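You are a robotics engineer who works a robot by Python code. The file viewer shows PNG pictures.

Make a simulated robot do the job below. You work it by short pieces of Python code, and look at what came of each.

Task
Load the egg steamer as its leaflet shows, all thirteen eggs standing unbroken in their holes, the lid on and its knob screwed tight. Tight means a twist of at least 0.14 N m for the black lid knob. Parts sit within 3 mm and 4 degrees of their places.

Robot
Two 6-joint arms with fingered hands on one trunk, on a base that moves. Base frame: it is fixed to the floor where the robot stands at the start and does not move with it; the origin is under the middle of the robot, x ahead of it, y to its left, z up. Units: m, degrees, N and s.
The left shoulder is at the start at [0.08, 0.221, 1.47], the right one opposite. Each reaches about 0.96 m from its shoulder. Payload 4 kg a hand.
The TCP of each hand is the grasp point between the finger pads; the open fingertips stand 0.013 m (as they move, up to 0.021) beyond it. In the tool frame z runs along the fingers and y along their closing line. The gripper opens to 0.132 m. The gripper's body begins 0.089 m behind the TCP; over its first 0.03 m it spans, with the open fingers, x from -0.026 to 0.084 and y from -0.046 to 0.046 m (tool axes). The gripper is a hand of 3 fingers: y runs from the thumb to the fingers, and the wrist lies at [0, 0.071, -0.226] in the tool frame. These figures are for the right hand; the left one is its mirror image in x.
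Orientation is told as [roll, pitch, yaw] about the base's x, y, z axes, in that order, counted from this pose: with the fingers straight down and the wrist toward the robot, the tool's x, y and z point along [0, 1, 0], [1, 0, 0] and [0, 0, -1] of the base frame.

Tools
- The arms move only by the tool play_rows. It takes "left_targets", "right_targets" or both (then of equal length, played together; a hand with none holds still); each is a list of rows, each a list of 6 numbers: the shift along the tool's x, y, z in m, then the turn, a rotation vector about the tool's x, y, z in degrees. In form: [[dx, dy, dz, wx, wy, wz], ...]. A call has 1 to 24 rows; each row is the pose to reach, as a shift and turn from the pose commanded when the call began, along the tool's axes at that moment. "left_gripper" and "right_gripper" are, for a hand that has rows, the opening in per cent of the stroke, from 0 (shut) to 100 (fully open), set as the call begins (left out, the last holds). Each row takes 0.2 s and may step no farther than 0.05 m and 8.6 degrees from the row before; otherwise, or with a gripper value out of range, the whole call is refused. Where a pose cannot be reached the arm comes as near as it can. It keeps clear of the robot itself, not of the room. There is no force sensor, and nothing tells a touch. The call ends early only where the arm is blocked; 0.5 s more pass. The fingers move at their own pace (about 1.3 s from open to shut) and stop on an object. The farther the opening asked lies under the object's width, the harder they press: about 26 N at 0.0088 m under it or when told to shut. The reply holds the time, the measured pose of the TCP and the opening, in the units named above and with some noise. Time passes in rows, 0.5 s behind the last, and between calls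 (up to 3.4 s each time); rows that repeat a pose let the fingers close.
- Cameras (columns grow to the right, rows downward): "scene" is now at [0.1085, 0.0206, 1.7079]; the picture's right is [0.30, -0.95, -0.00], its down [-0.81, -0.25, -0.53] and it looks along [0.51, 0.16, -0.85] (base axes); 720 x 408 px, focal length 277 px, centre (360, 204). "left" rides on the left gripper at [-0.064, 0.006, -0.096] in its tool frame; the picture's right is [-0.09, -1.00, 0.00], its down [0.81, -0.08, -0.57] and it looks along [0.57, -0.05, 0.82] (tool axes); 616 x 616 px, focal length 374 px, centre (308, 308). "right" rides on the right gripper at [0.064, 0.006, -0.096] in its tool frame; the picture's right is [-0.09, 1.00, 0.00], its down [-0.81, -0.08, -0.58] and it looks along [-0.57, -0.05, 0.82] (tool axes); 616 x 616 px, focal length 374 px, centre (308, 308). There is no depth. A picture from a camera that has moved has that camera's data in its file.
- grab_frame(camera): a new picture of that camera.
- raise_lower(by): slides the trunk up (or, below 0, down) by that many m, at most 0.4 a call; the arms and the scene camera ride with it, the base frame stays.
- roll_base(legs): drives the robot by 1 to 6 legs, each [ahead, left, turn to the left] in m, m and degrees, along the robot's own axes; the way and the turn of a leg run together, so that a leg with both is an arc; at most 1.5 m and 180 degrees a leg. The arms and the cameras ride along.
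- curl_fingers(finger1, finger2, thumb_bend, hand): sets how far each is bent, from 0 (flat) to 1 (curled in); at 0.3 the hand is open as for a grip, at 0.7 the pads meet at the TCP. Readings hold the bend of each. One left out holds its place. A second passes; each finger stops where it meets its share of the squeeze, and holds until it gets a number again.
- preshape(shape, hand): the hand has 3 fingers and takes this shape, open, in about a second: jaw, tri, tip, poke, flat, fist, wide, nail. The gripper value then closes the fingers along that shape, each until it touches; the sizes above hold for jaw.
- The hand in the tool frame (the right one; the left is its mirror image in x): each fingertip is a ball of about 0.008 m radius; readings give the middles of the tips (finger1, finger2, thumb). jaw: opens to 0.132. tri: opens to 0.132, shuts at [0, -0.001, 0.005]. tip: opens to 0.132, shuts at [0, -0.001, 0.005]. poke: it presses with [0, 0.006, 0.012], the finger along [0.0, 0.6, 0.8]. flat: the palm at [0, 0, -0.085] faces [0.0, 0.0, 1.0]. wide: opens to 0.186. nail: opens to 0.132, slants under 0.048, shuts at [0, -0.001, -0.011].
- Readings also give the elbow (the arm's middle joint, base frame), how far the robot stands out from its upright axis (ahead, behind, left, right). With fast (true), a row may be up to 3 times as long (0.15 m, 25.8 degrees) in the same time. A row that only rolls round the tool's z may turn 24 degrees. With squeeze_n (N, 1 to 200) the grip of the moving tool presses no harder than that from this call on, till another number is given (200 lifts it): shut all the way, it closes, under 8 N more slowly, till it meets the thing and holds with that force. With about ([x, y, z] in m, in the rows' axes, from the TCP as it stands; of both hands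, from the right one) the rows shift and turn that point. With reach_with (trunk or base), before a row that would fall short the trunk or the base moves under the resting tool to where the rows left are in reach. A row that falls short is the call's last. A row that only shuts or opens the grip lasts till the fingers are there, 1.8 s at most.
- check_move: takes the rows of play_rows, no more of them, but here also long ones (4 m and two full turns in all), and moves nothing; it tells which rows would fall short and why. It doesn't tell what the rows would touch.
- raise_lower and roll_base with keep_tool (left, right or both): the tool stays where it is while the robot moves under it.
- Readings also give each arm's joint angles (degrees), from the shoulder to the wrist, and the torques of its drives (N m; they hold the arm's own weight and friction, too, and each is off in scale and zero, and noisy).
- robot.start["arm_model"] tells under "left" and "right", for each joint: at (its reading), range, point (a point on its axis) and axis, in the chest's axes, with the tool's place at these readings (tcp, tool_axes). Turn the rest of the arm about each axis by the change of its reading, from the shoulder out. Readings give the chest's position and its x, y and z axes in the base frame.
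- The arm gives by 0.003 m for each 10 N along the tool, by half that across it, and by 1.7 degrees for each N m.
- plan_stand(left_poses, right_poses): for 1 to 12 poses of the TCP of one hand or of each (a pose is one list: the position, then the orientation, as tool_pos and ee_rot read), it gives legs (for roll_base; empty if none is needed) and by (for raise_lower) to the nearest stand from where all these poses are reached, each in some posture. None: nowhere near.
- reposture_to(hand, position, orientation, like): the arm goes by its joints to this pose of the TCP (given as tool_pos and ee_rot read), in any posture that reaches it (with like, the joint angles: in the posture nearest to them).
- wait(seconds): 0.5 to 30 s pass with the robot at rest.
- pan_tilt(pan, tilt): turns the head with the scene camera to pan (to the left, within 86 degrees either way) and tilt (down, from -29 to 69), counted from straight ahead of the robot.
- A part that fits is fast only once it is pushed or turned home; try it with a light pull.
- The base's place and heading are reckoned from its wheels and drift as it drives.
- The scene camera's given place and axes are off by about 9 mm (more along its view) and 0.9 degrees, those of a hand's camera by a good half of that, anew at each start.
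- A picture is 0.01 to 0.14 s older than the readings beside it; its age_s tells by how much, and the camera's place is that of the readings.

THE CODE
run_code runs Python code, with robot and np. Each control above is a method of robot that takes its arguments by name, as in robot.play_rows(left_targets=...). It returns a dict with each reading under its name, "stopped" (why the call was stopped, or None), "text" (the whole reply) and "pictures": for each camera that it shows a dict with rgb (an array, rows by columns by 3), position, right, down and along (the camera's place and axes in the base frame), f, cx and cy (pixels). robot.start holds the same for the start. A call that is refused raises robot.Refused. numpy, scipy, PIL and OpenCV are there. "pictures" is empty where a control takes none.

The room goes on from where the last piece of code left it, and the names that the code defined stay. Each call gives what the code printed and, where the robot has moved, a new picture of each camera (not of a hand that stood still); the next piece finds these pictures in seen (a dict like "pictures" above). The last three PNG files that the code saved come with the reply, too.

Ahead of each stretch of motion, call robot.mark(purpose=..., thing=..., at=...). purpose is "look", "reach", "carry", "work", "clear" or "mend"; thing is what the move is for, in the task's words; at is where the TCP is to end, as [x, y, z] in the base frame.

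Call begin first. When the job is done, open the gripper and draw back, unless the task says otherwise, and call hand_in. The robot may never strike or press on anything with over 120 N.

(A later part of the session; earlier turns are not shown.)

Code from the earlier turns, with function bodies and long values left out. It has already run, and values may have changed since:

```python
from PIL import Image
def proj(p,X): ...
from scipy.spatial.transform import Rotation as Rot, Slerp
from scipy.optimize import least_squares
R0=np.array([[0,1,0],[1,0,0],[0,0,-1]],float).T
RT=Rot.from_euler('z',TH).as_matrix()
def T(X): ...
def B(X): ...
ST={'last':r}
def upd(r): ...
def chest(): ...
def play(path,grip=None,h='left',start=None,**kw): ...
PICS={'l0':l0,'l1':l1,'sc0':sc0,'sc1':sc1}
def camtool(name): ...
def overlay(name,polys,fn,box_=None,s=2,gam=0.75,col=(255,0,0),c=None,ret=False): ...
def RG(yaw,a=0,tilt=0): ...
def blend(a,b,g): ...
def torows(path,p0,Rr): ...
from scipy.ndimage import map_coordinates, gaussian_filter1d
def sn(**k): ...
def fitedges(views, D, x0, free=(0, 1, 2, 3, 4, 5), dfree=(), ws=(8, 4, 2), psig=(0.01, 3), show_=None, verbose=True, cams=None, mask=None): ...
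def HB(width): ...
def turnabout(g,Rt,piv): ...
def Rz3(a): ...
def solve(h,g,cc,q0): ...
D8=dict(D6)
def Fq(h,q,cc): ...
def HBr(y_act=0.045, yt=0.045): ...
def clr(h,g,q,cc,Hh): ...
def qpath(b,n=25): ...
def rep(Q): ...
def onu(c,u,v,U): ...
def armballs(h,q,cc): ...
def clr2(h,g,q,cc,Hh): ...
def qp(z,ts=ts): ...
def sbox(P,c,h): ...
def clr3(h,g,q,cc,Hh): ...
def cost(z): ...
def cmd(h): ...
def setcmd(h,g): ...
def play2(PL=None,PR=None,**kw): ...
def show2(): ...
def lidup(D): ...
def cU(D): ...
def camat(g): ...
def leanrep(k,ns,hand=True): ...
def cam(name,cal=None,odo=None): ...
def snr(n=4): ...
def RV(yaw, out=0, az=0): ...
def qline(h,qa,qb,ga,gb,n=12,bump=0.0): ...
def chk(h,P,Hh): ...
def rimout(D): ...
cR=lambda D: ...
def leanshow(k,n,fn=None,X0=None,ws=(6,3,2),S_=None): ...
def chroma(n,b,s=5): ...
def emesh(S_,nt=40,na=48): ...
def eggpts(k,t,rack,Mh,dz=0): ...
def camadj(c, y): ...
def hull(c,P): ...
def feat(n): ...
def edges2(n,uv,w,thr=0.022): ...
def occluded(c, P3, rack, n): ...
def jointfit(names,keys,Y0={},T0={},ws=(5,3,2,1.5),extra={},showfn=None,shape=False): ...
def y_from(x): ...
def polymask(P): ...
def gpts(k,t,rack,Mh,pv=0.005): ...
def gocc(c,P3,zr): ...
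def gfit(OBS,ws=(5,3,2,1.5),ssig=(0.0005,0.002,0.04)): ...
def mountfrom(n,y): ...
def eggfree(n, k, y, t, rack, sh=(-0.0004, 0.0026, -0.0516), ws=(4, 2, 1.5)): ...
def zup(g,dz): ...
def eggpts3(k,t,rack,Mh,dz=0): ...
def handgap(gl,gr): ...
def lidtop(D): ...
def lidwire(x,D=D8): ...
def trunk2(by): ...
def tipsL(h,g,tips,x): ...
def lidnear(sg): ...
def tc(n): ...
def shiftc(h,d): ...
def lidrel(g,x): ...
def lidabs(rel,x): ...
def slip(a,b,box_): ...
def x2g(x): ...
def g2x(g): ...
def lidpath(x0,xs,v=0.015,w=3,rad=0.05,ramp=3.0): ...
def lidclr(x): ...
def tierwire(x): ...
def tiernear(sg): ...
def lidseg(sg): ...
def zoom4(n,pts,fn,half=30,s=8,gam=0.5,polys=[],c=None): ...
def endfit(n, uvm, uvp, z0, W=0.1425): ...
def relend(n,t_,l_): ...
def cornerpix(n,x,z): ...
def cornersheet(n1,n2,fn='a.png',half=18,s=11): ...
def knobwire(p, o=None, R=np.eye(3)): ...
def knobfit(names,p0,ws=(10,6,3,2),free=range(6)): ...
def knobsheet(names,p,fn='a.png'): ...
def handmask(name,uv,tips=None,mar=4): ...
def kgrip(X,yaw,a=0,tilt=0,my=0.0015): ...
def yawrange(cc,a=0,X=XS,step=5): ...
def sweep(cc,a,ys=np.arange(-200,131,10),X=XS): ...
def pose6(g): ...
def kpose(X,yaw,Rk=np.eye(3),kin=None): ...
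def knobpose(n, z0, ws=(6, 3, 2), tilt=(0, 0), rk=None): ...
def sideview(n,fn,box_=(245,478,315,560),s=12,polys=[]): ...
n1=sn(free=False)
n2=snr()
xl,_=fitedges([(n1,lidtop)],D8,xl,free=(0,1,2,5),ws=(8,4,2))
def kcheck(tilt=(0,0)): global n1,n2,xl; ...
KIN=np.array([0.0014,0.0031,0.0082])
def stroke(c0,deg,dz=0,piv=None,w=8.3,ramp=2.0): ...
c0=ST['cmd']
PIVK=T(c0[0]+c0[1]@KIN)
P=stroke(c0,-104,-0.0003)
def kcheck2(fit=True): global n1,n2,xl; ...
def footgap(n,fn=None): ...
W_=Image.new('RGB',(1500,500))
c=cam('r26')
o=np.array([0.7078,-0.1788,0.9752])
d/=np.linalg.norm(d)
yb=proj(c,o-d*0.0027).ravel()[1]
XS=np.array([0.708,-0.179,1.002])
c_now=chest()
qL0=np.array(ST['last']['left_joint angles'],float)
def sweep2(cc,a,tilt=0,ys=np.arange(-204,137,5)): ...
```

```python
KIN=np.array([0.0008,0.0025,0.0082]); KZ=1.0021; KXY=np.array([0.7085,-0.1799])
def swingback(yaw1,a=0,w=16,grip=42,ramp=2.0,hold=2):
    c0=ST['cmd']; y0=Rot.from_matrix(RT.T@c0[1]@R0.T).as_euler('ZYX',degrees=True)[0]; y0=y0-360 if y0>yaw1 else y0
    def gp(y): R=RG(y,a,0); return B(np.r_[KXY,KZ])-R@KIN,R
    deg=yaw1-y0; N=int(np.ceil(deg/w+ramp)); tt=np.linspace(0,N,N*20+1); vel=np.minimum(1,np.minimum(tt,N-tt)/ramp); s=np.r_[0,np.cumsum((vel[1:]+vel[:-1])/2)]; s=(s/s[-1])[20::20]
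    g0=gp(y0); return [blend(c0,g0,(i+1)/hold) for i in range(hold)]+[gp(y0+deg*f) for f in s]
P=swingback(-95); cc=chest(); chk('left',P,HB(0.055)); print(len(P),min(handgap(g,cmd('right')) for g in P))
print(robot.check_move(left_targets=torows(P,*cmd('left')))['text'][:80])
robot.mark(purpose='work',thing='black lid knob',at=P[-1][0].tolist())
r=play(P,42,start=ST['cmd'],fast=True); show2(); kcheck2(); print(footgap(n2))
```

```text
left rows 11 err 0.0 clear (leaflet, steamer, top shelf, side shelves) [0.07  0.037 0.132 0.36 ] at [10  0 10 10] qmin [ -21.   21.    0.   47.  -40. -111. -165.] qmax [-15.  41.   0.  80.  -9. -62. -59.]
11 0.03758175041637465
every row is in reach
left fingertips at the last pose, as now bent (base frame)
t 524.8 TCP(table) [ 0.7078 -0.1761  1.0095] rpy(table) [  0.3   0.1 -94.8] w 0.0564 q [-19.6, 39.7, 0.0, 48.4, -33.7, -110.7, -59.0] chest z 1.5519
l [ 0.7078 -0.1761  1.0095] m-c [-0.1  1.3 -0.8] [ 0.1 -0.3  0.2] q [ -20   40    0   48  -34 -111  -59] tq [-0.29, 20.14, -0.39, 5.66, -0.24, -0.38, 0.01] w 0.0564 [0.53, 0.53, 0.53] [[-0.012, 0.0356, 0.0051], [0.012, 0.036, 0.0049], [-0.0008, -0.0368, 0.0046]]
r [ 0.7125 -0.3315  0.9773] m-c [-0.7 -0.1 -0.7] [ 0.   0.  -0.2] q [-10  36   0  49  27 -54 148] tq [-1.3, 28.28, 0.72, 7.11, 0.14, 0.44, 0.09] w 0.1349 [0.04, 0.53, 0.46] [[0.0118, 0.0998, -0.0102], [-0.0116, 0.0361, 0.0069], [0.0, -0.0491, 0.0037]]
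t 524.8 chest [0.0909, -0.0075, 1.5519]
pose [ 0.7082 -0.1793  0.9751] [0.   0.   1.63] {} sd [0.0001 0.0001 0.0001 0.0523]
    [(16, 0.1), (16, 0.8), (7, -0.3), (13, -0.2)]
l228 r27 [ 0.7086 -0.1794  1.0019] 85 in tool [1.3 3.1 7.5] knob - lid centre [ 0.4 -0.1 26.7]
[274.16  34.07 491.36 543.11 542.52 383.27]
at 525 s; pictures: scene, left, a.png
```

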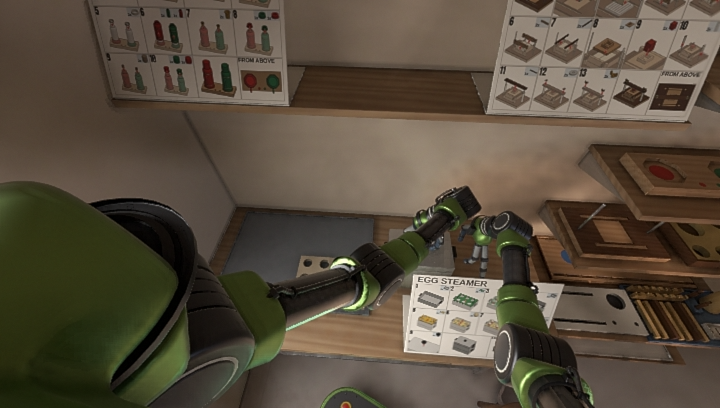

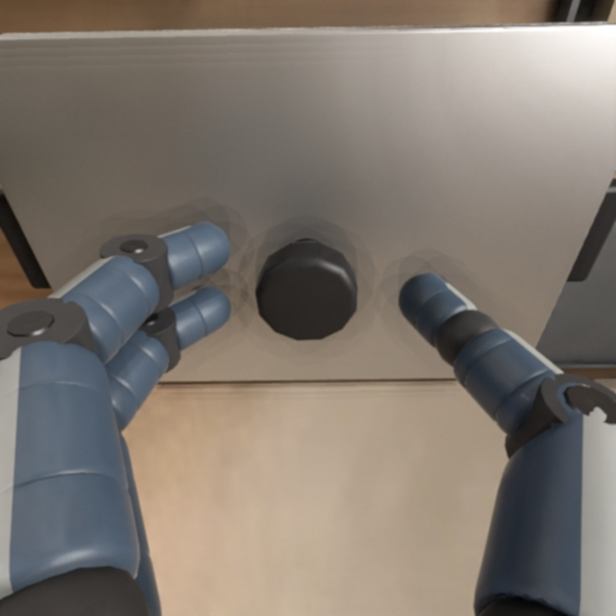

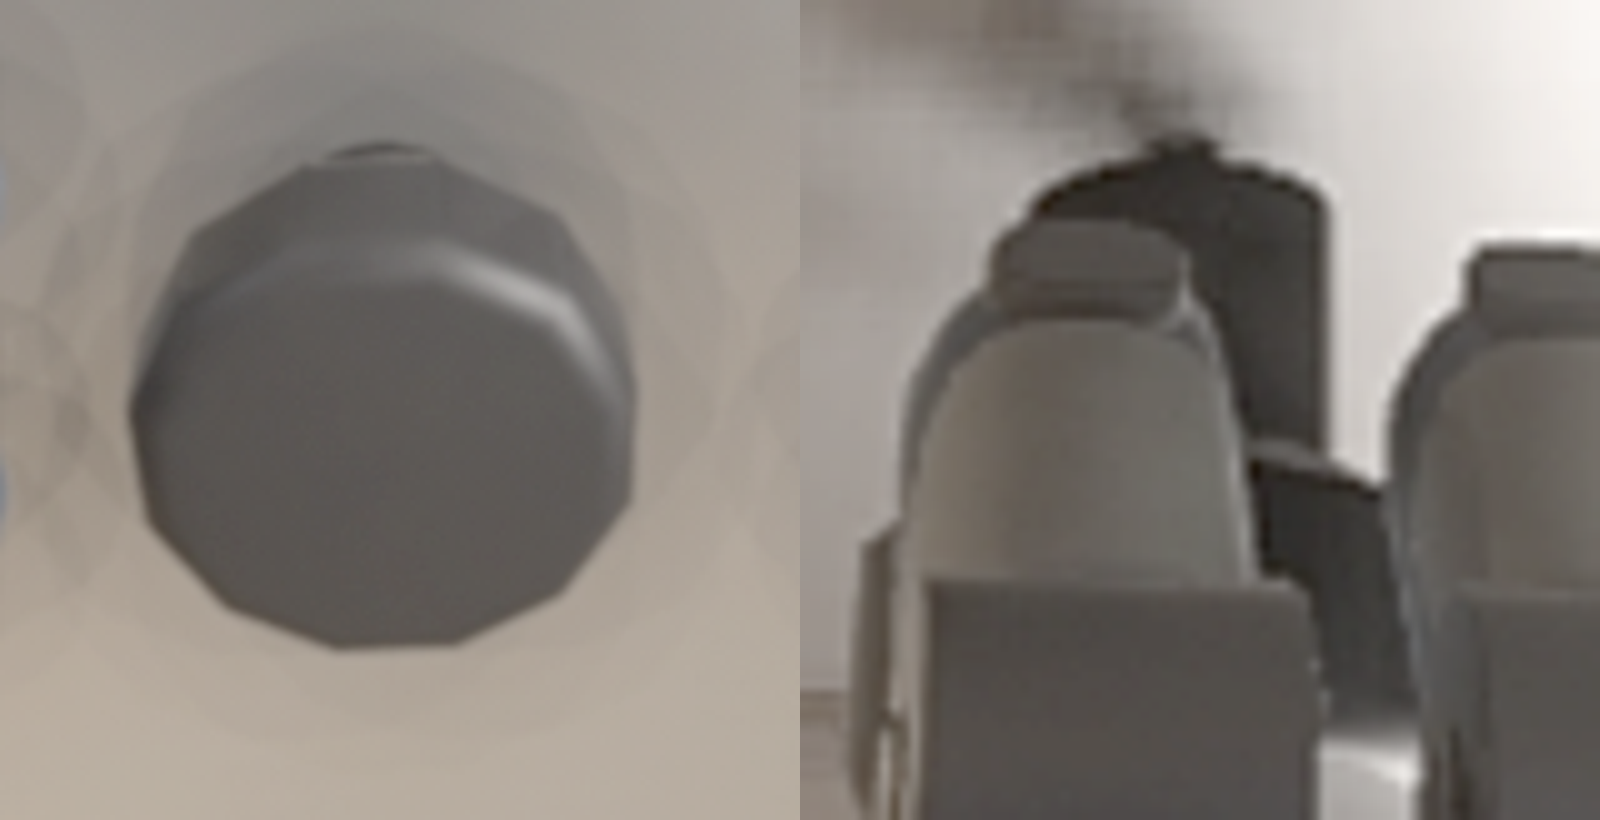

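```python
def kphase(n):
    # the twelve-sided head's turn against the tool (deg, modulo 30), from its far outline
    ct=camtool(n); F=PICS[n]['f32'].mean(2); best=None
    th=np.radians(np.r_[np.arange(-42,43,2.0)+90,np.arange(-38,45,2.0)-90]); cen=np.array([307.,289.]); s=np.arange(38,60,0.1)
    xy=cen+s[None,:,None]*np.c_[np.cos(th),np.sin(th)][:,None,:]; pr=map_coordinates(F,[xy[...,1]-0.5,xy[...,0]-0.5],order=1); g=gaussian_filter1d(pr,7,axis=1,order=1); k=g.argmax(1); E=xy[np.arange(len(th)),k]; E=E[:43]
    def f(z):
        a=np.radians(z[2]+30*np.arange(12)); V=proj(ct,np.c_[z[0]+0.0165*np.cos(a),z[1]+0.0165*np.sin(a),0*a+0.003]); t=np.roll(V,-1,0)-V; nr=np.c_[t[:,1],-t[:,0]]; nr/=np.linalg.norm(nr,axis=1)[:,None]; nr*=np.sign(((V-V.mean(0))*nr).sum(1))[:,None]
        return ((E[:,None]-V[None])*nr[None]).sum(2).max(1)
    for p0 in range(0,30,6):
        s_=least_squares(f,[0.001,0.003,p0],x_scale=[1e-3,1e-3,3],loss='cauchy',f_scale=0.5)
        if best is None or s_.cost<best.cost: best=s_
    y=Rot.from_matrix(RT.T@PICS[n]['tool'][1]@R0.T).as_euler('ZYX',degrees=True)[0]
    return dict(tool=round(best.x[2]%30,1),world=round((y-best.x[2])%30,1),yaw=round(y,1),xy=(best.x[:2]*1000).round(1).tolist(),cost=round(best.cost,2))
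for n in('l222','l226','l227','l228'): print(n,kphase(n))
c0=ST['cmd']; r=play([c0],0,start=c0,squeeze_n=10); n1=sn(free=False); print(n1,kphase(n1))
P=stroke(c0,-110,-0.0008); robot.mark(purpose='work',thing='black lid knob',at=P[-1][0].tolist())
r=play(P,start=c0); show2(); kcheck2(); print(footgap(n2),kphase(n1))
```

```text
l222 {'tool': np.float64(19.2), 'world': np.float64(0.6), 'yaw': np.float64(-100.2), 'xy': [1.3, 3.3], 'cost': np.float64(0.17)}
l226 {'tool': np.float64(19.3), 'world': np.float64(0.4), 'yaw': np.float64(-100.3), 'xy': [1.9, 3.1], 'cost': np.float64(0.11)}
l227 {'tool': np.float64(18.6), 'world': np.float64(17.7), 'yaw': np.float64(156.2), 'xy': [2.1, 3.1], 'cost': np.float64(0.28)}
l228 {'tool': np.float64(6.5), 'world': np.float64(18.8), 'yaw': np.float64(-94.8), 'xy': [2.1, 3.1], 'cost': np.float64(0.06)}
t 526.6 TCP(table) [ 0.7076 -0.176   1.0091] rpy(table) [  0.    0.1 -94.9] w 0.027 q [-19.6, 39.6, 0.0, 48.4, -33.6, -110.7, -59.1] chest z 1.5519
l229 {'tool': np.float64(6.7), 'world': np.float64(18.4), 'yaw': np.float64(-94.9), 'xy': [2.8, 2.5], 'cost': np.float64(0.1)}
t 530.5 TCP(table) [ 0.7107 -0.179   1.0093] rpy(table) [ -0.2   0.1 155. ] w 0.0269 q [-15.4, 19.6, 0.0, 81.0, -9.3, -61.3, -166.1] chest z 1.5514
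l [ 0.7107 -0.179   1.0093] m-c [-0.4  1.2 -0.2] [ 0.1 -0.2  0. ] q [ -15   20    0   81   -9  -61 -166] tq [-1.48, 12.93, -0.33, 5.84, 0.35, 0.2, 0.03] w 0.0269 [0.63, 0.62, 0.62] [[-0.0116, 0.0192, 0.0044], [0.0123, 0.0223, 0.0045], [-0.0001, -0.0209, 0.0034]]
r [ 0.713  -0.3323  0.9775] m-c [-0.1 -0.9 -0.5] [ 0.   0.  -0.2] q [-10  36   0  49  27 -54 148] tq [-1.4, 27.64, 0.63, 7.56, 0.09, 0.36, 0.07] w 0.1349 [0.04, 0.53, 0.46] [[0.0118, 0.0998, -0.0102], [-0.0116, 0.0361, 0.0069], [0.0, -0.0491, 0.0037]]
t 530.5 chest [0.0909, -0.0065, 1.5514]
pose [ 0.7082 -0.1801  0.975 ] [0.   0.   1.32] {} sd [0.0001 0.0003 0.0002 0.12  ]
    [(14, -0.1), (16, -0.0), (17, -0.0), 0]
l230 r28 [ 0.7077 -0.1797  1.0015] 44 in tool [2.5 1.9 8. ] knob - lid centre [-0.5  0.4 26.5]
[277.16  30.94 490.22 542.85 542.4  382.48] {'tool': np.float64(5.4), 'world': np.float64(29.7), 'yaw': np.float64(155.1), 'xy': [3.0, 1.9], 'cost': np.float64(0.17)}
at 530 s; pictures: scene, left, a.png
```

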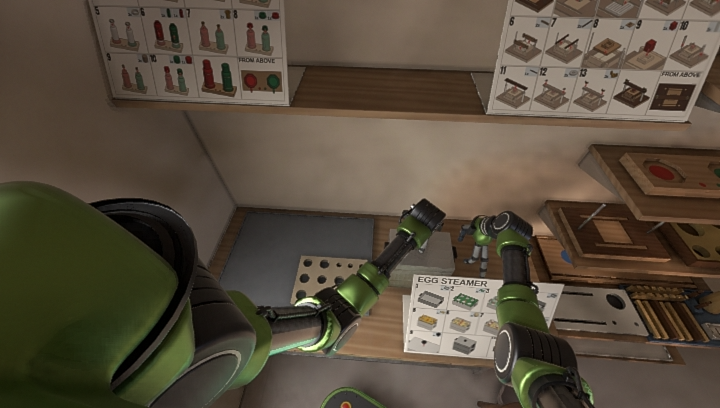

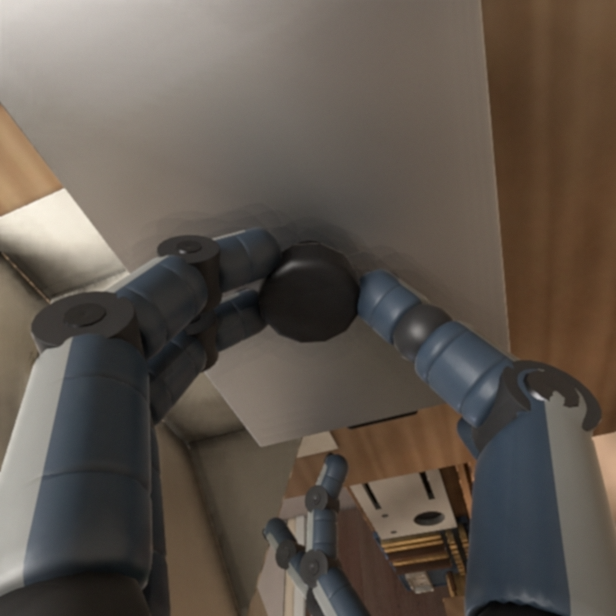

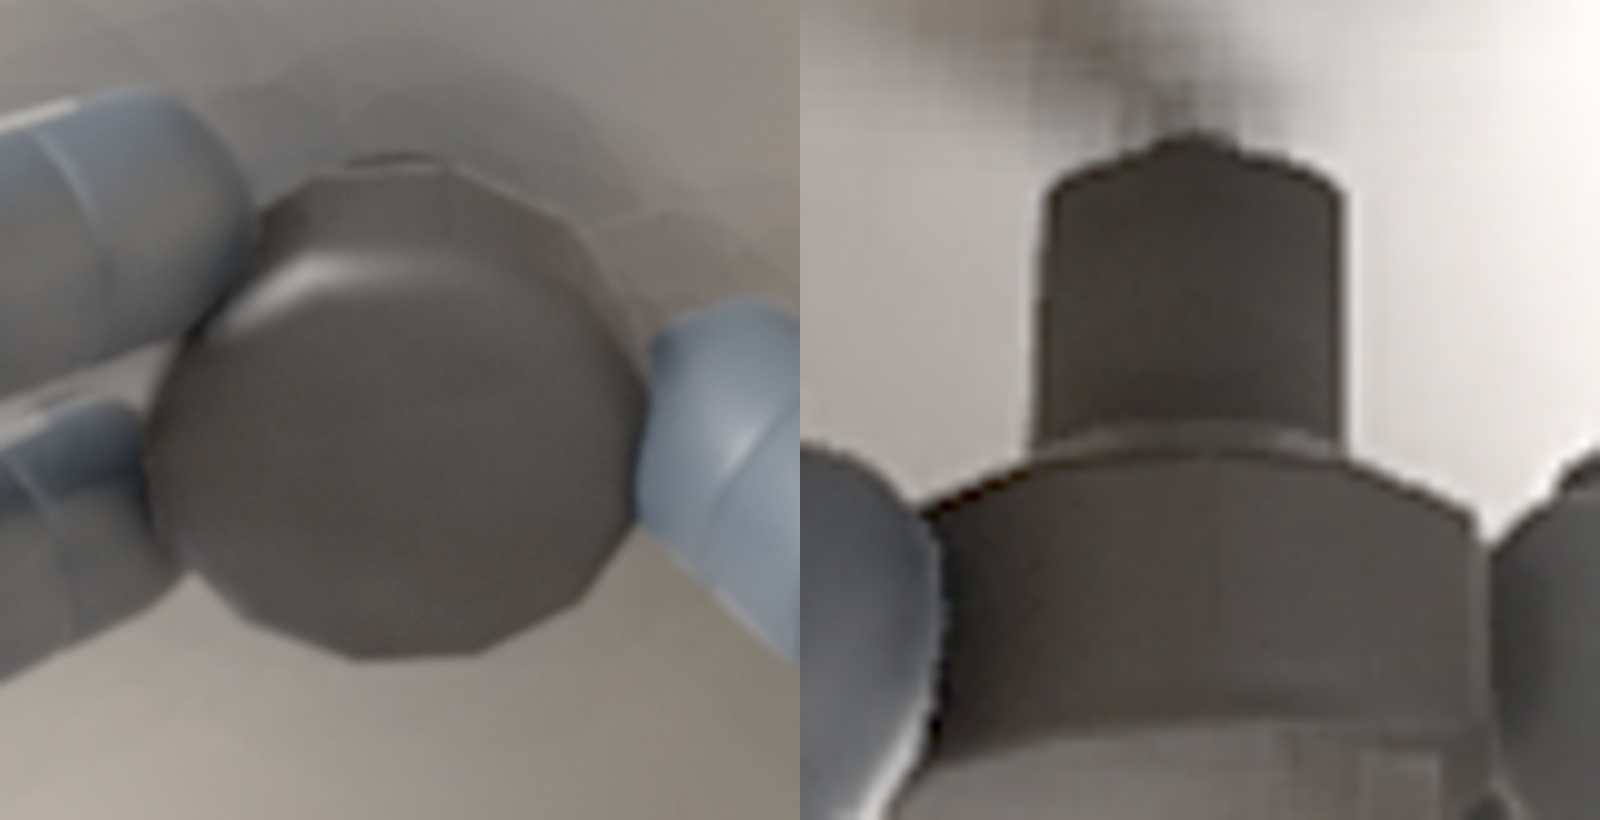

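```python
c0=ST['cmd']; r=play([c0],46,start=c0)
r=upd(robot.raise_lower(by=0.034,keep_tool='both')); show2(); print(r['trunk travel left (down, up)'])
KZ=1.0008; KIN=np.array([0.0005,0.002,0.0080]); KXY=np.array([0.7085,-0.1803]); cc=chest()
for a_ in(-3,-4,-5):
    P=swingback(132,a=a_,w=16.5,hold=1); print(a_,len(P)); chk('left',P,HB(0.062)); print(round(min(handgap(g,cmd('right')) for g in P),3),robot.check_move(left_targets=torows(P,*cmd('left')))['text'][:300].split('left fingertips')[0])
```

```text
t 531.8 TCP(table) [ 0.7107 -0.179   1.0092] rpy(table) [ -0.1   0.  155. ] w 0.0596 q [-15.4, 19.6, 0.0, 81.0, -9.2, -61.3, -166.2] chest z 1.5514
l [ 0.7099 -0.1785  1.0095] m-c [-1.2  1.8  0. ] [ 0.1 -0.  -0. ] q [ -15   19    0   76  -10  -56 -165] tq [-1.06, 14.66, -0.41, 7.41, -0.13, 0.46, -0.01] w 0.0603 [0.52, 0.52, 0.51] [[-0.0114, 0.0375, 0.0048], [0.0116, 0.0379, 0.0049], [0.0004, -0.0389, 0.0048]]
r [ 0.7115 -0.3319  0.978 ] m-c [-1.7 -0.5  0. ] [ 0.1  0.2 -0.2] q [-10  39   0  39  30 -47 143] tq [-1.36, 28.59, 0.55, 7.2, 0.11, 0.42, 0.1] w 0.1349 [0.04, 0.53, 0.46] [[0.0118, 0.0998, -0.0102], [-0.0116, 0.0361, 0.0069], [0.0, -0.0491, 0.0037]]
t 533.0 chest [0.0892, -0.0081, 1.5838]
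[-0.838, 0.002]
-3 24
left rows 24 err 20.9 clear (leaflet, steamer, top shelf, side shelves) [0.067 0.035 0.075 0.371] at [14  0 15  8] qmin [ -20.   23.    0.    2.  -37. -109. -166.] qmax [ -8.  61.   0.  72.  40. -42. 158.]
0.04 left hand would fall short: row 19, 20, 21, 22, 23, 24 (row 19: the arm is stretched; short by 0.003 m and 267.0 degrees; another posture of the arm reaches the last pose; with reach_with the robot looks for a place from which the rows are in reach)

-4 24
left rows 24 err 0.0 clear (leaflet, steamer, top shelf, side shelves) [0.067 0.034 0.11  0.375] at [14  0 12  8] qmin [ -19.   23.    0.   25.  -36. -110. -166.] qmax [ -9.  50.   0.  71.  36. -59. 165.]
0.041 left hand would fall short: row 19, 20, 21, 22, 23, 24 (row 19: joint 6 at its end (1 is at the shoulder); short by 0.001 m and 81.0 degrees; another posture of the arm reaches the last pose; with reach_with the robot looks for a place from which the rows are in reach)

-5 24
left rows 24 err 0.0 clear (leaflet, steamer, top shelf, side shelves) [0.066 0.034 0.115 0.379] at [14  0 12  8] qmin [ -19.   24.    0.   30.  -35. -112. -166.] qmax [ -9.  47.   0.  70.  35. -60. 165.]
0.041 left hand would fall short: row 19, 20, 21, 22, 23, 24 (row 19: joint 6 at its end (1 is at the shoulder); short by 0.001 m and 81.0 degrees; another posture of the arm reaches the last pose; with reach_with the robot looks for a place from which the rows are in reach)
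at 533 s; pictures: scene, left
```

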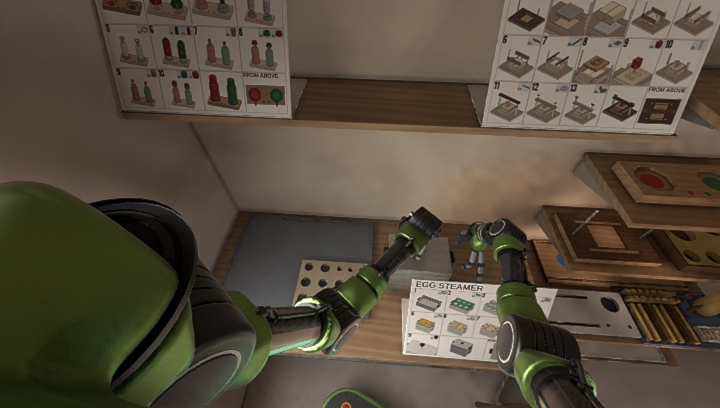

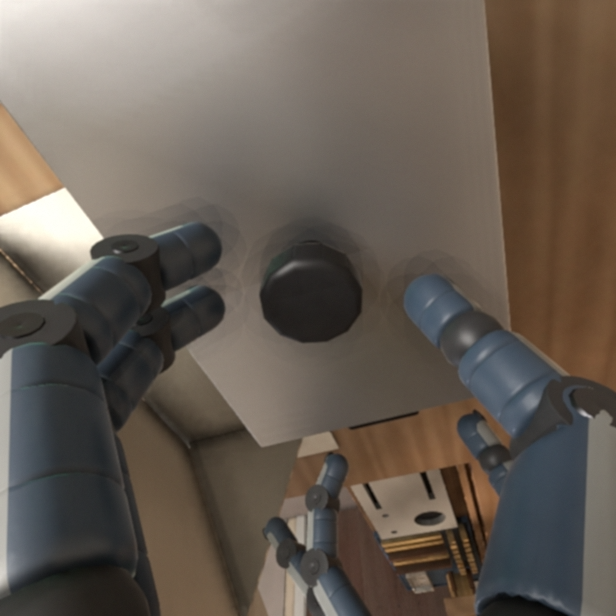

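```python
_torows=torows
def torows(path,p0,R0_):
    rows=np.array(_torows(path,p0,R0_),float); prev=np.zeros(3)
    for row in rows:
        v=row[3:]; n_=np.linalg.norm(v)
        if n_>1e-6:
            alt=v/n_*(n_-360)
            if np.linalg.norm(alt-prev)<np.linalg.norm(v-prev): row[3:]=alt
        prev=row[3:].copy()
    return rows.tolist()
for a_ in(-4,-4.5,-5,-6):
    P=swingback(132,a=a_,w=16.5,hold=1); rows=torows(P,*cmd('left')); print(a_,np.round(rows[-1],3),np.round(rows[12],3),robot.check_move(left_targets=rows)['text'][:300].split('left fingertips')[0])
```

```text
-4 [   0.002   -0.       0.001   56.918   11.58  -331.611] [   0.002    0.005    0.001   -0.187    6.161 -176.418] every row is in reach

-4.5 [   0.002   -0.       0.001   63.771   12.974 -330.218] [   0.002    0.005    0.001   -0.21     6.93  -176.39 ] every row is in reach

-5 [   0.002   -0.       0.001   70.535   14.351 -328.681] [   0.001    0.005    0.001   -0.234    7.7   -176.359] every row is in reach

-6 [   0.002   -0.       0.001   83.767   17.043 -325.193] [   0.001    0.005    0.001   -0.28     9.239 -176.286] every row is in reach
at 533 s; pictures: scene
```

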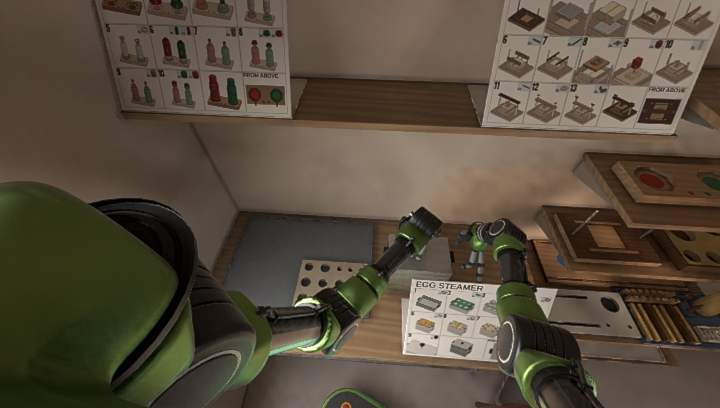

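```python
P=swingback(132,a=-5,w=15,hold=1); print(len(P))
robot.mark(purpose='work',thing='black lid knob',at=P[-1][0].tolist())
r=play(P,start=ST['cmd'],fast=True) if len(P)>24 else None
if r is None:
    r=play(P[:12],start=ST['cmd'],fast=True)
    if not r.get('stopped'): r=play(P[12:],start=ST['cmd'],fast=True)
show2(); kcheck2(); print(footgap(n2),kphase(n1))
```

```text
26
t 540.3 TCP(table) [ 0.7118 -0.1799  1.0075] rpy(table) [ -0.1  -5.1 132. ] w 0.0603 q [-12.8, 22.9, 0.0, 71.2, 8.7, -60.0, 164.6] chest z 1.5844
l [ 0.7118 -0.1799  1.0075] m-c [ 1.1  2.1 -1.1] [ 0.1 -0.  -0. ] q [-13  23   0  71   9 -60 165] tq [-1.16, 15.42, -0.5, 7.05, 0.09, 0.44, 0.03] w 0.0603 [0.52, 0.52, 0.51] [[-0.0114, 0.0375, 0.0048], [0.0116, 0.0379, 0.0049], [0.0004, -0.0389, 0.0048]]
r [ 0.7129 -0.3313  0.9771] m-c [-0.2  0.1 -0.9] [ 0.   0.  -0.2] q [-10  39   0  39  30 -47 143] tq [-1.48, 27.74, 0.67, 7.25, 0.05, 0.25, 0.14] w 0.1349 [0.04, 0.53, 0.46] [[0.0118, 0.0998, -0.0102], [-0.0116, 0.0361, 0.0069], [0.0, -0.0491, 0.0037]]
t 540.3 chest [0.0916, -0.0083, 1.5844]
pose [ 0.7086 -0.1791  0.9758] [0.   0.   1.35] {} sd [0.0001 0.0001 0.0001 0.0697]
    [(13, 1.3), (15, 0.1), (16, -0.1), (8, 0.0)]
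l231 r29 [ 0.7084 -0.1794  1.002 ] 82 in tool [0.7 1.7 6.2] knob - lid centre [-0.2 -0.3 26.2]
[277.27  30.72 491.54 538.52 544.06 384.26] {'tool': np.float64(16.3), 'world': np.float64(25.6), 'yaw': np.float64(132.0), 'xy': [2.7, 0.8], 'cost': np.float64(0.54)}
at 540 s; pictures: scene, left, a.png
```

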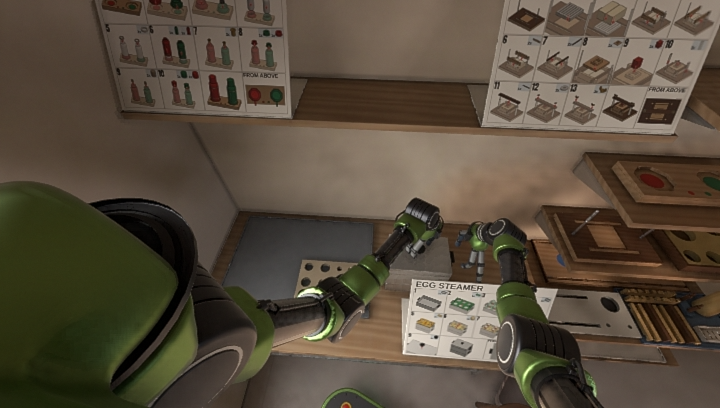

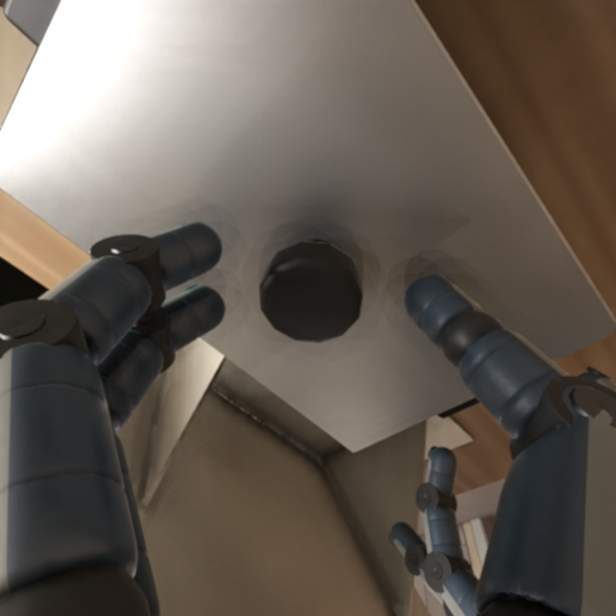

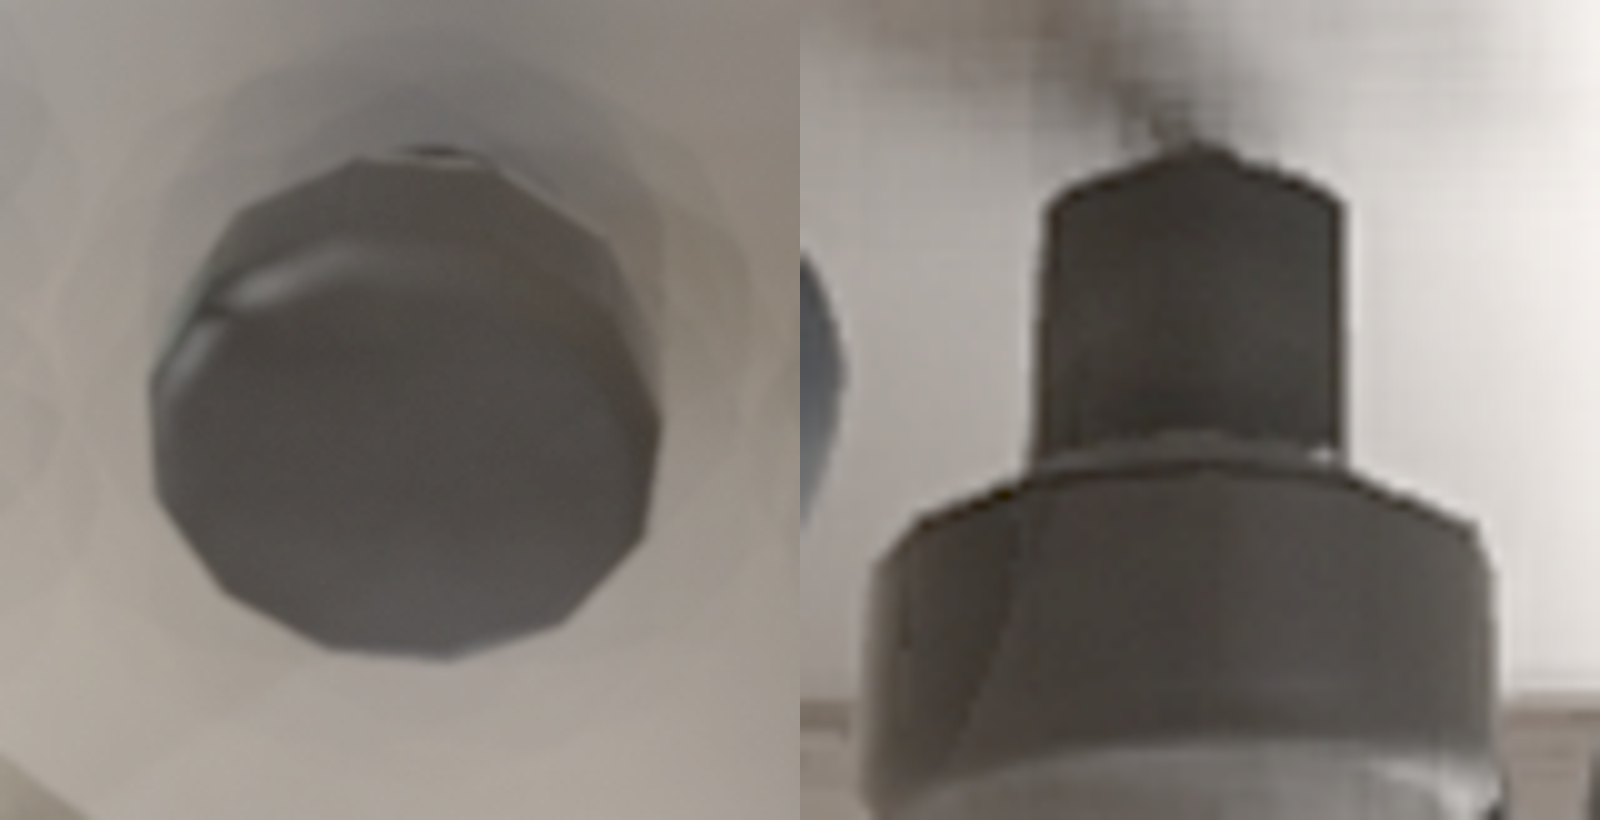

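```python
c0=zup(ST['cmd'],0.0009); r=play([c0]*6,0,start=ST['cmd'],squeeze_n=7); show2(); n1=sn(free=False); print(n1,kphase(n1))
PIVK=np.r_[KXY,KZ]; P=stroke(c0,-168,-0.0004,piv=PIVK)
print(len(P),robot.check_move(left_targets=torows(P,*c0))['text'][:60])
robot.mark(purpose='work',thing='black lid knob',at=P[-1][0].tolist())
r=play(P,start=c0); show2(); kcheck2(); print(footgap(n2),kphase(n1))
```

```text
t 544.0 TCP(table) [ 0.7102 -0.1796  1.0082] rpy(table) [ -0.1  -5.1 131.9] w 0.0278 q [-12.8, 23.0, 0.0, 71.2, 8.7, -60.1, 164.6] chest z 1.5843
l [ 0.7102 -0.1796  1.0082] m-c [-0.5  2.4 -1.3] [ 0.1 -0.  -0.1] q [-13  23   0  71   9 -60 165] tq [-0.3, 16.35, -0.45, 6.41, 0.07, 0.71, -0.11] w 0.0278 [0.63, 0.63, 0.61] [[-0.0123, 0.0188, 0.0059], [0.0119, 0.0197, 0.0054], [-0.0002, -0.0229, 0.0034]]
r [ 0.7125 -0.3311  0.9773] m-c [-0.7  0.3 -0.7] [ 0.   0.  -0.2] q [-10  39   0  39  30 -47 143] tq [-1.3, 29.44, 0.88, 6.68, 0.14, 0.42, 0.05] w 0.1349 [0.04, 0.53, 0.46] [[0.0118, 0.0998, -0.0102], [-0.0116, 0.0361, 0.0069], [0.0, -0.0491, 0.0037]]
t 544.0 chest [0.0899, -0.0081, 1.5843]
l232 {'tool': np.float64(16.1), 'world': np.float64(25.9), 'yaw': np.float64(132.0), 'xy': [1.7, 0.2], 'cost': np.float64(0.42)}
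23 every row is in reach
left fingertips at the last pose, as n
t 549.4 TCP(table) [ 0.7059 -0.1791  1.0089] rpy(table) [  0.2  -5.1 -36.2] w 0.0274 q [-14.2, 45.3, 0.0, 33.1, -0.2, -113.1, 0.0] chest z 1.5858
l [ 0.7059 -0.1791  1.0089] m-c [-0.1  0.1 -0.2] [ 0.1 -0.2 -0.2] q [ -14   45    0   33    0 -113    0] tq [-0.53, 18.43, -0.29, 3.92, -0.13, -0.87, -0.05] w 0.0274 [0.63, 0.63, 0.61] [[-0.0123, 0.0201, 0.0049], [0.0119, 0.0197, 0.0054], [-0.0002, -0.0229, 0.0034]]
r [ 0.7129 -0.3315  0.977 ] m-c [-0.2 -0.1 -1. ] [ 0.   0.  -0.2] q [-10  38   0  39  30 -47 143] tq [-1.56, 27.97, 0.73, 7.41, 0.1, 0.32, 0.12] w 0.1349 [0.04, 0.53, 0.46] [[0.0118, 0.0998, -0.0102], [-0.0116, 0.0361, 0.0069], [0.0, -0.0491, 0.0037]]
t 549.4 chest [0.0925, -0.0097, 1.5858]
pose [ 0.7079 -0.1785  0.9755] [0.   0.   1.43] {} sd [0.0001 0.0002 0.0002 0.069 ]
    [(16, 0.0), (15, 0.0), 0, (14, 0.0)]
l233 r30 [ 0.7078 -0.1794  1.0022] 54 in tool [0.1 1.2 7.1] knob - lid centre [-0.1 -0.9 26.8]
[279.14  30.96 490.87 544.03 544.05 384.34] {'tool': np.float64(13.0), 'world': np.float64(10.8), 'yaw': np.float64(-36.2), 'xy': [1.3, 0.6], 'cost': np.float64(0.41)}
at 549 s; pictures: scene, left, a.png
```

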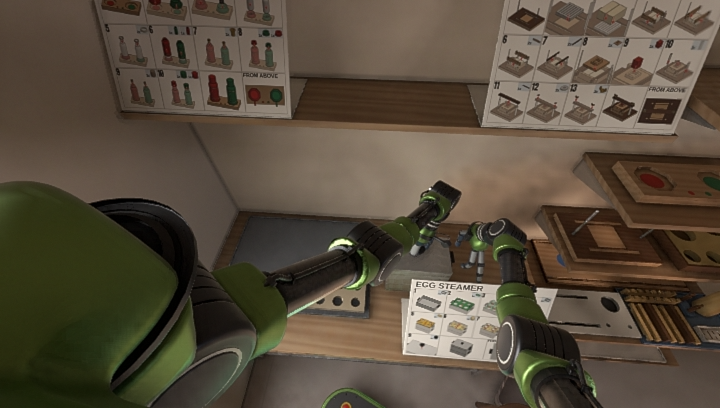

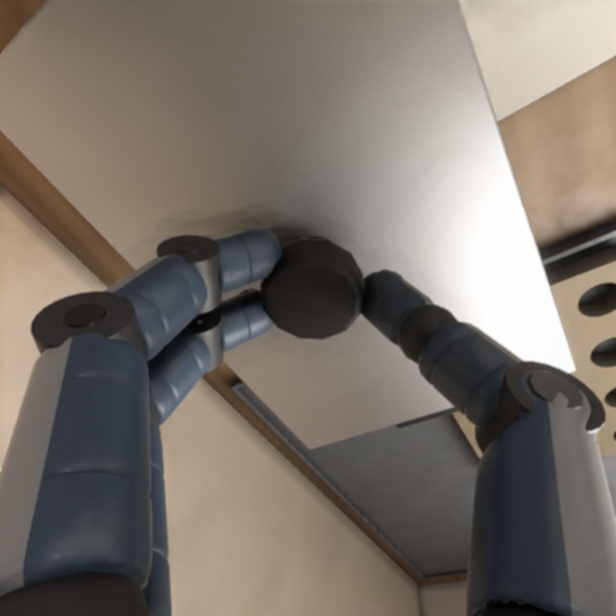

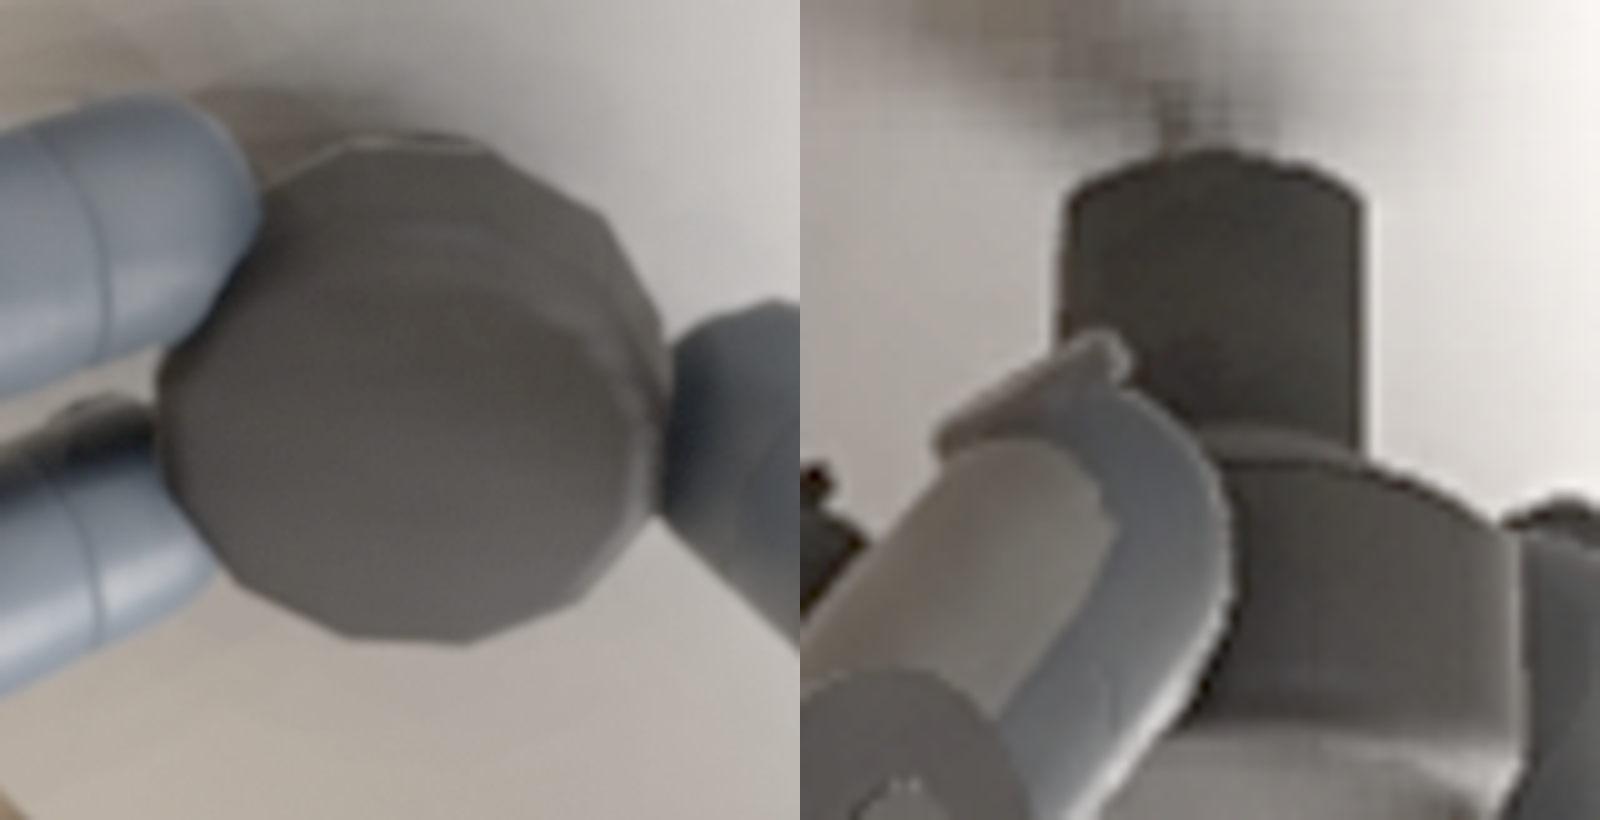

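```python
c0=ST['cmd']; P=stroke(c0,-168,-0.0004,piv=PIVK)
robot.mark(purpose='work',thing='black lid knob',at=P[-1][0].tolist())
r=play(P,start=c0); show2(); kcheck2(); print(footgap(n2),kphase(n1))
```

```text
t 554.6 TCP(table) [ 0.7102 -0.1786  1.0087] rpy(table) [  0.1  -4.9 156. ] w 0.0268 q [-15.1, 22.9, 0.0, 71.2, -8.6, -59.9, -165.0] chest z 1.5846
l [ 0.7102 -0.1786  1.0087] m-c [-0.9  2.4  0. ] [-0.1 -0.1  0. ] q [ -15   23    0   71   -9  -60 -165] tq [-1.19, 16.0, -0.5, 6.12, 0.05, 0.63, 0.03] w 0.0268 [0.63, 0.63, 0.61] [[-0.0115, 0.0183, 0.0043], [0.0119, 0.0197, 0.0054], [-0.0002, -0.0229, 0.0034]]
r [ 0.7128 -0.331   0.9774] m-c [-0.4  0.4 -0.6] [ 0.   0.  -0.2] q [-10  39   0  39  30 -47 143] tq [-1.34, 27.87, 0.75, 7.27, 0.0, 0.24, 0.1] w 0.1349 [0.04, 0.53, 0.46] [[0.0118, 0.0998, -0.0102], [-0.0116, 0.0361, 0.0069], [0.0, -0.0491, 0.0037]]
t 554.6 chest [0.0893, -0.0071, 1.5846]
pose [ 0.7087 -0.1783  0.9745] [0.   0.   1.55] {} sd [0.0001 0.0003 0.0002 0.0913]
    [(15, 0.0), (15, 0.0), (17, 0.0), 0]
l234 r31 [ 0.7083 -0.1779  1.0002] 42 in tool [0.4 1.2 7.8] knob - lid centre [-0.4  0.4 25.7]
[275.82  30.8  489.7  543.75 543.52 384.29] {'tool': np.float64(11.8), 'world': np.float64(24.2), 'yaw': np.float64(156.0), 'xy': [1.1, 0.6], 'cost': np.float64(0.57)}
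at 555 s; pictures: scene, left, a.png
```

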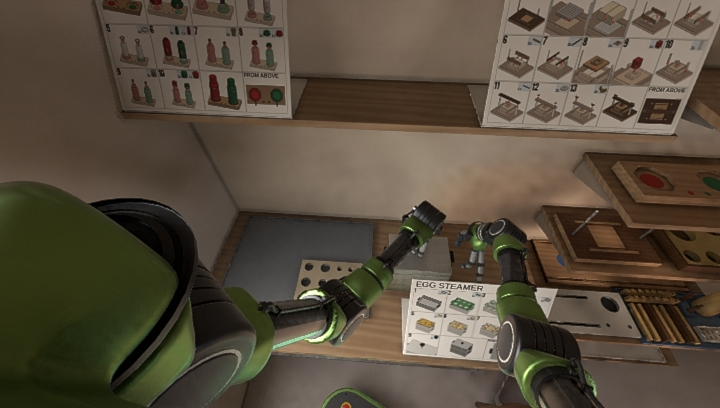

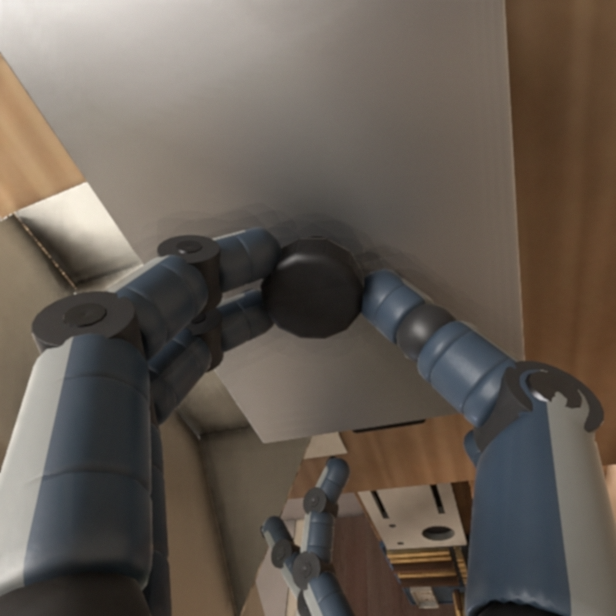

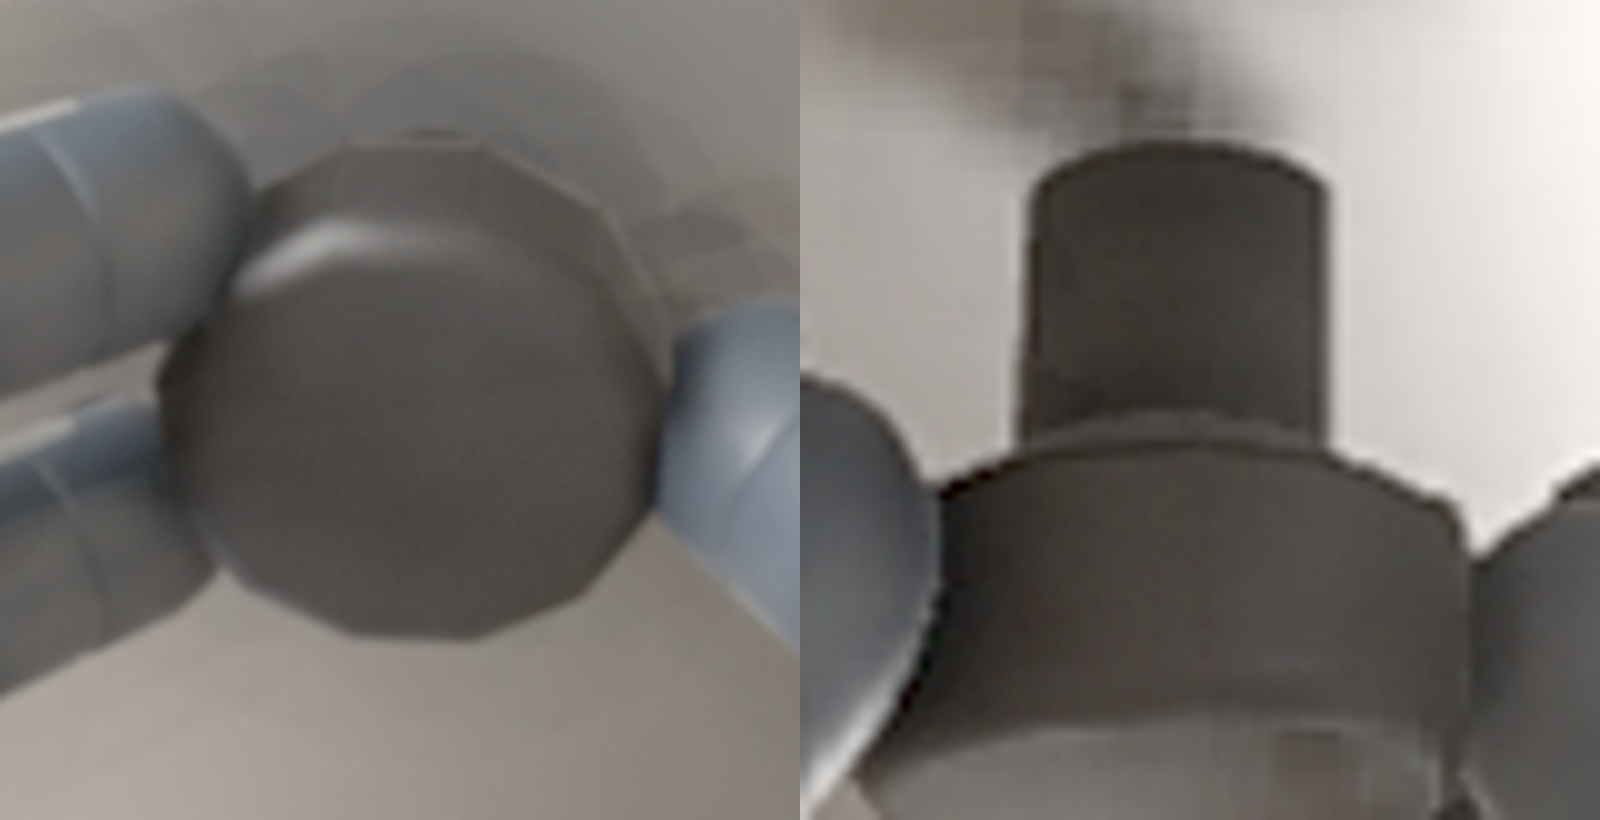

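```python
def gapmm(n):
    v=footgap(n); return round(3.7+((v[2]-0.67*v[4]-0.33*v[5])-1.63)/1.83,2)
KZ=1.0006; KIN=np.array([0.0005,0.0022,0.0080]); KXY=np.array([0.7085,-0.1806])
def cycle_back(yaw1=132):
    P=swingback(yaw1,a=-5,w=17,hold=2); assert len(P)<=24
    t=robot.check_move(left_targets=torows(P,*cmd('left')))['text']; assert 'every row is in reach' in t,t
    robot.mark(purpose='work',thing='black lid knob',at=P[-1][0].tolist())
    return play(P,44,start=ST['cmd'],fast=True)
def turn(deg,dz):
    c0=ST['cmd']; P=stroke(c0,deg,dz,piv=np.r_[KXY,KZ]); robot.mark(purpose='work',thing='black lid knob',at=P[-1][0].tolist()); return play(P,start=c0)
def report(): show2(); kcheck2(); print('gap',gapmm(n2),footgap(n2),kphase(n1))
r=cycle_back()
if not r.get('stopped'):
    r=play([ST['cmd']],0,start=ST['cmd'],squeeze_n=7); n1=sn(free=False); print(n1,kphase(n1),r['left_width'])
    r=turn(-168,-0.0005)
report()
```

```text
t 561.0 TCP(table) [ 0.7098 -0.1815  1.0069] rpy(table) [ -0.2  -5.  132. ] w 0.0574 q [-13.0, 22.9, 0.0, 71.0, 8.4, -59.6, 164.8] chest z 1.5848
t 562.9 TCP(table) [ 0.71   -0.1814  1.0068] rpy(table) [ -0.3  -5.1 131.9] w 0.0268 q [-13.0, 22.9, 0.0, 71.0, 8.4, -59.6, 164.7] chest z 1.5848
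l235 {'tool': np.float64(17.2), 'world': np.float64(24.6), 'yaw': np.float64(131.9), 'xy': [1.5, 1.5], 'cost': np.float64(0.23)} 0.0268
t 568.2 TCP(table) [ 0.7067 -0.1783  1.0061] rpy(table) [  0.1  -5.2 -35.8] w 0.0266 q [-14.1, 45.4, 0.0, 32.6, 0.0, -112.6, 0.3] chest z 1.5848
l [ 0.7067 -0.1783  1.0061] m-c [ 0.9  1.  -1.8] [-0.  -0.2  0.2] q [ -14   45    0   33    0 -113    0] tq [-2.0, 20.09, -0.67, 4.99, 0.47, -0.49, -0.18] w 0.0266 [0.62, 0.63, 0.62] [[-0.0121, 0.021, 0.0061], [0.0123, 0.0207, 0.0049], [0.0002, -0.022, 0.0038]]
r [ 0.7126 -0.331   0.9771] m-c [-0.6  0.4 -0.9] [ 0.   0.  -0.2] q [-10  38   0  39  30 -47 143] tq [-1.48, 29.55, 0.73, 6.98, 0.17, 0.48, 0.08] w 0.1349 [0.04, 0.53, 0.46] [[0.0118, 0.0998, -0.0102], [-0.0116, 0.0361, 0.0069], [0.0, -0.0491, 0.0037]]
t 568.2 chest [0.0919, -0.007, 1.5848]
pose [ 0.7091 -0.1799  0.975 ] [0.   0.   1.53] {} sd [0.0001 0.0001 0.0001 0.0627]
    [(16, 0.1), (15, 0.1), (1, -0.2), (13, -0.0)]
l236 r32 [ 0.709  -0.1811  1.0011] 49 in tool [-0.8  2.4  5.7] knob - lid centre [-0.1 -1.3 26.1]
gap 1.69 [278.78  30.87 488.48 543.75 543.51 382.96] {'tool': np.float64(13.9), 'world': np.float64(10.3), 'yaw': np.float64(-35.8), 'xy': [1.6, 1.7], 'cost': np.float64(0.33)}
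at 568 s; pictures: scene, left, a.png
```

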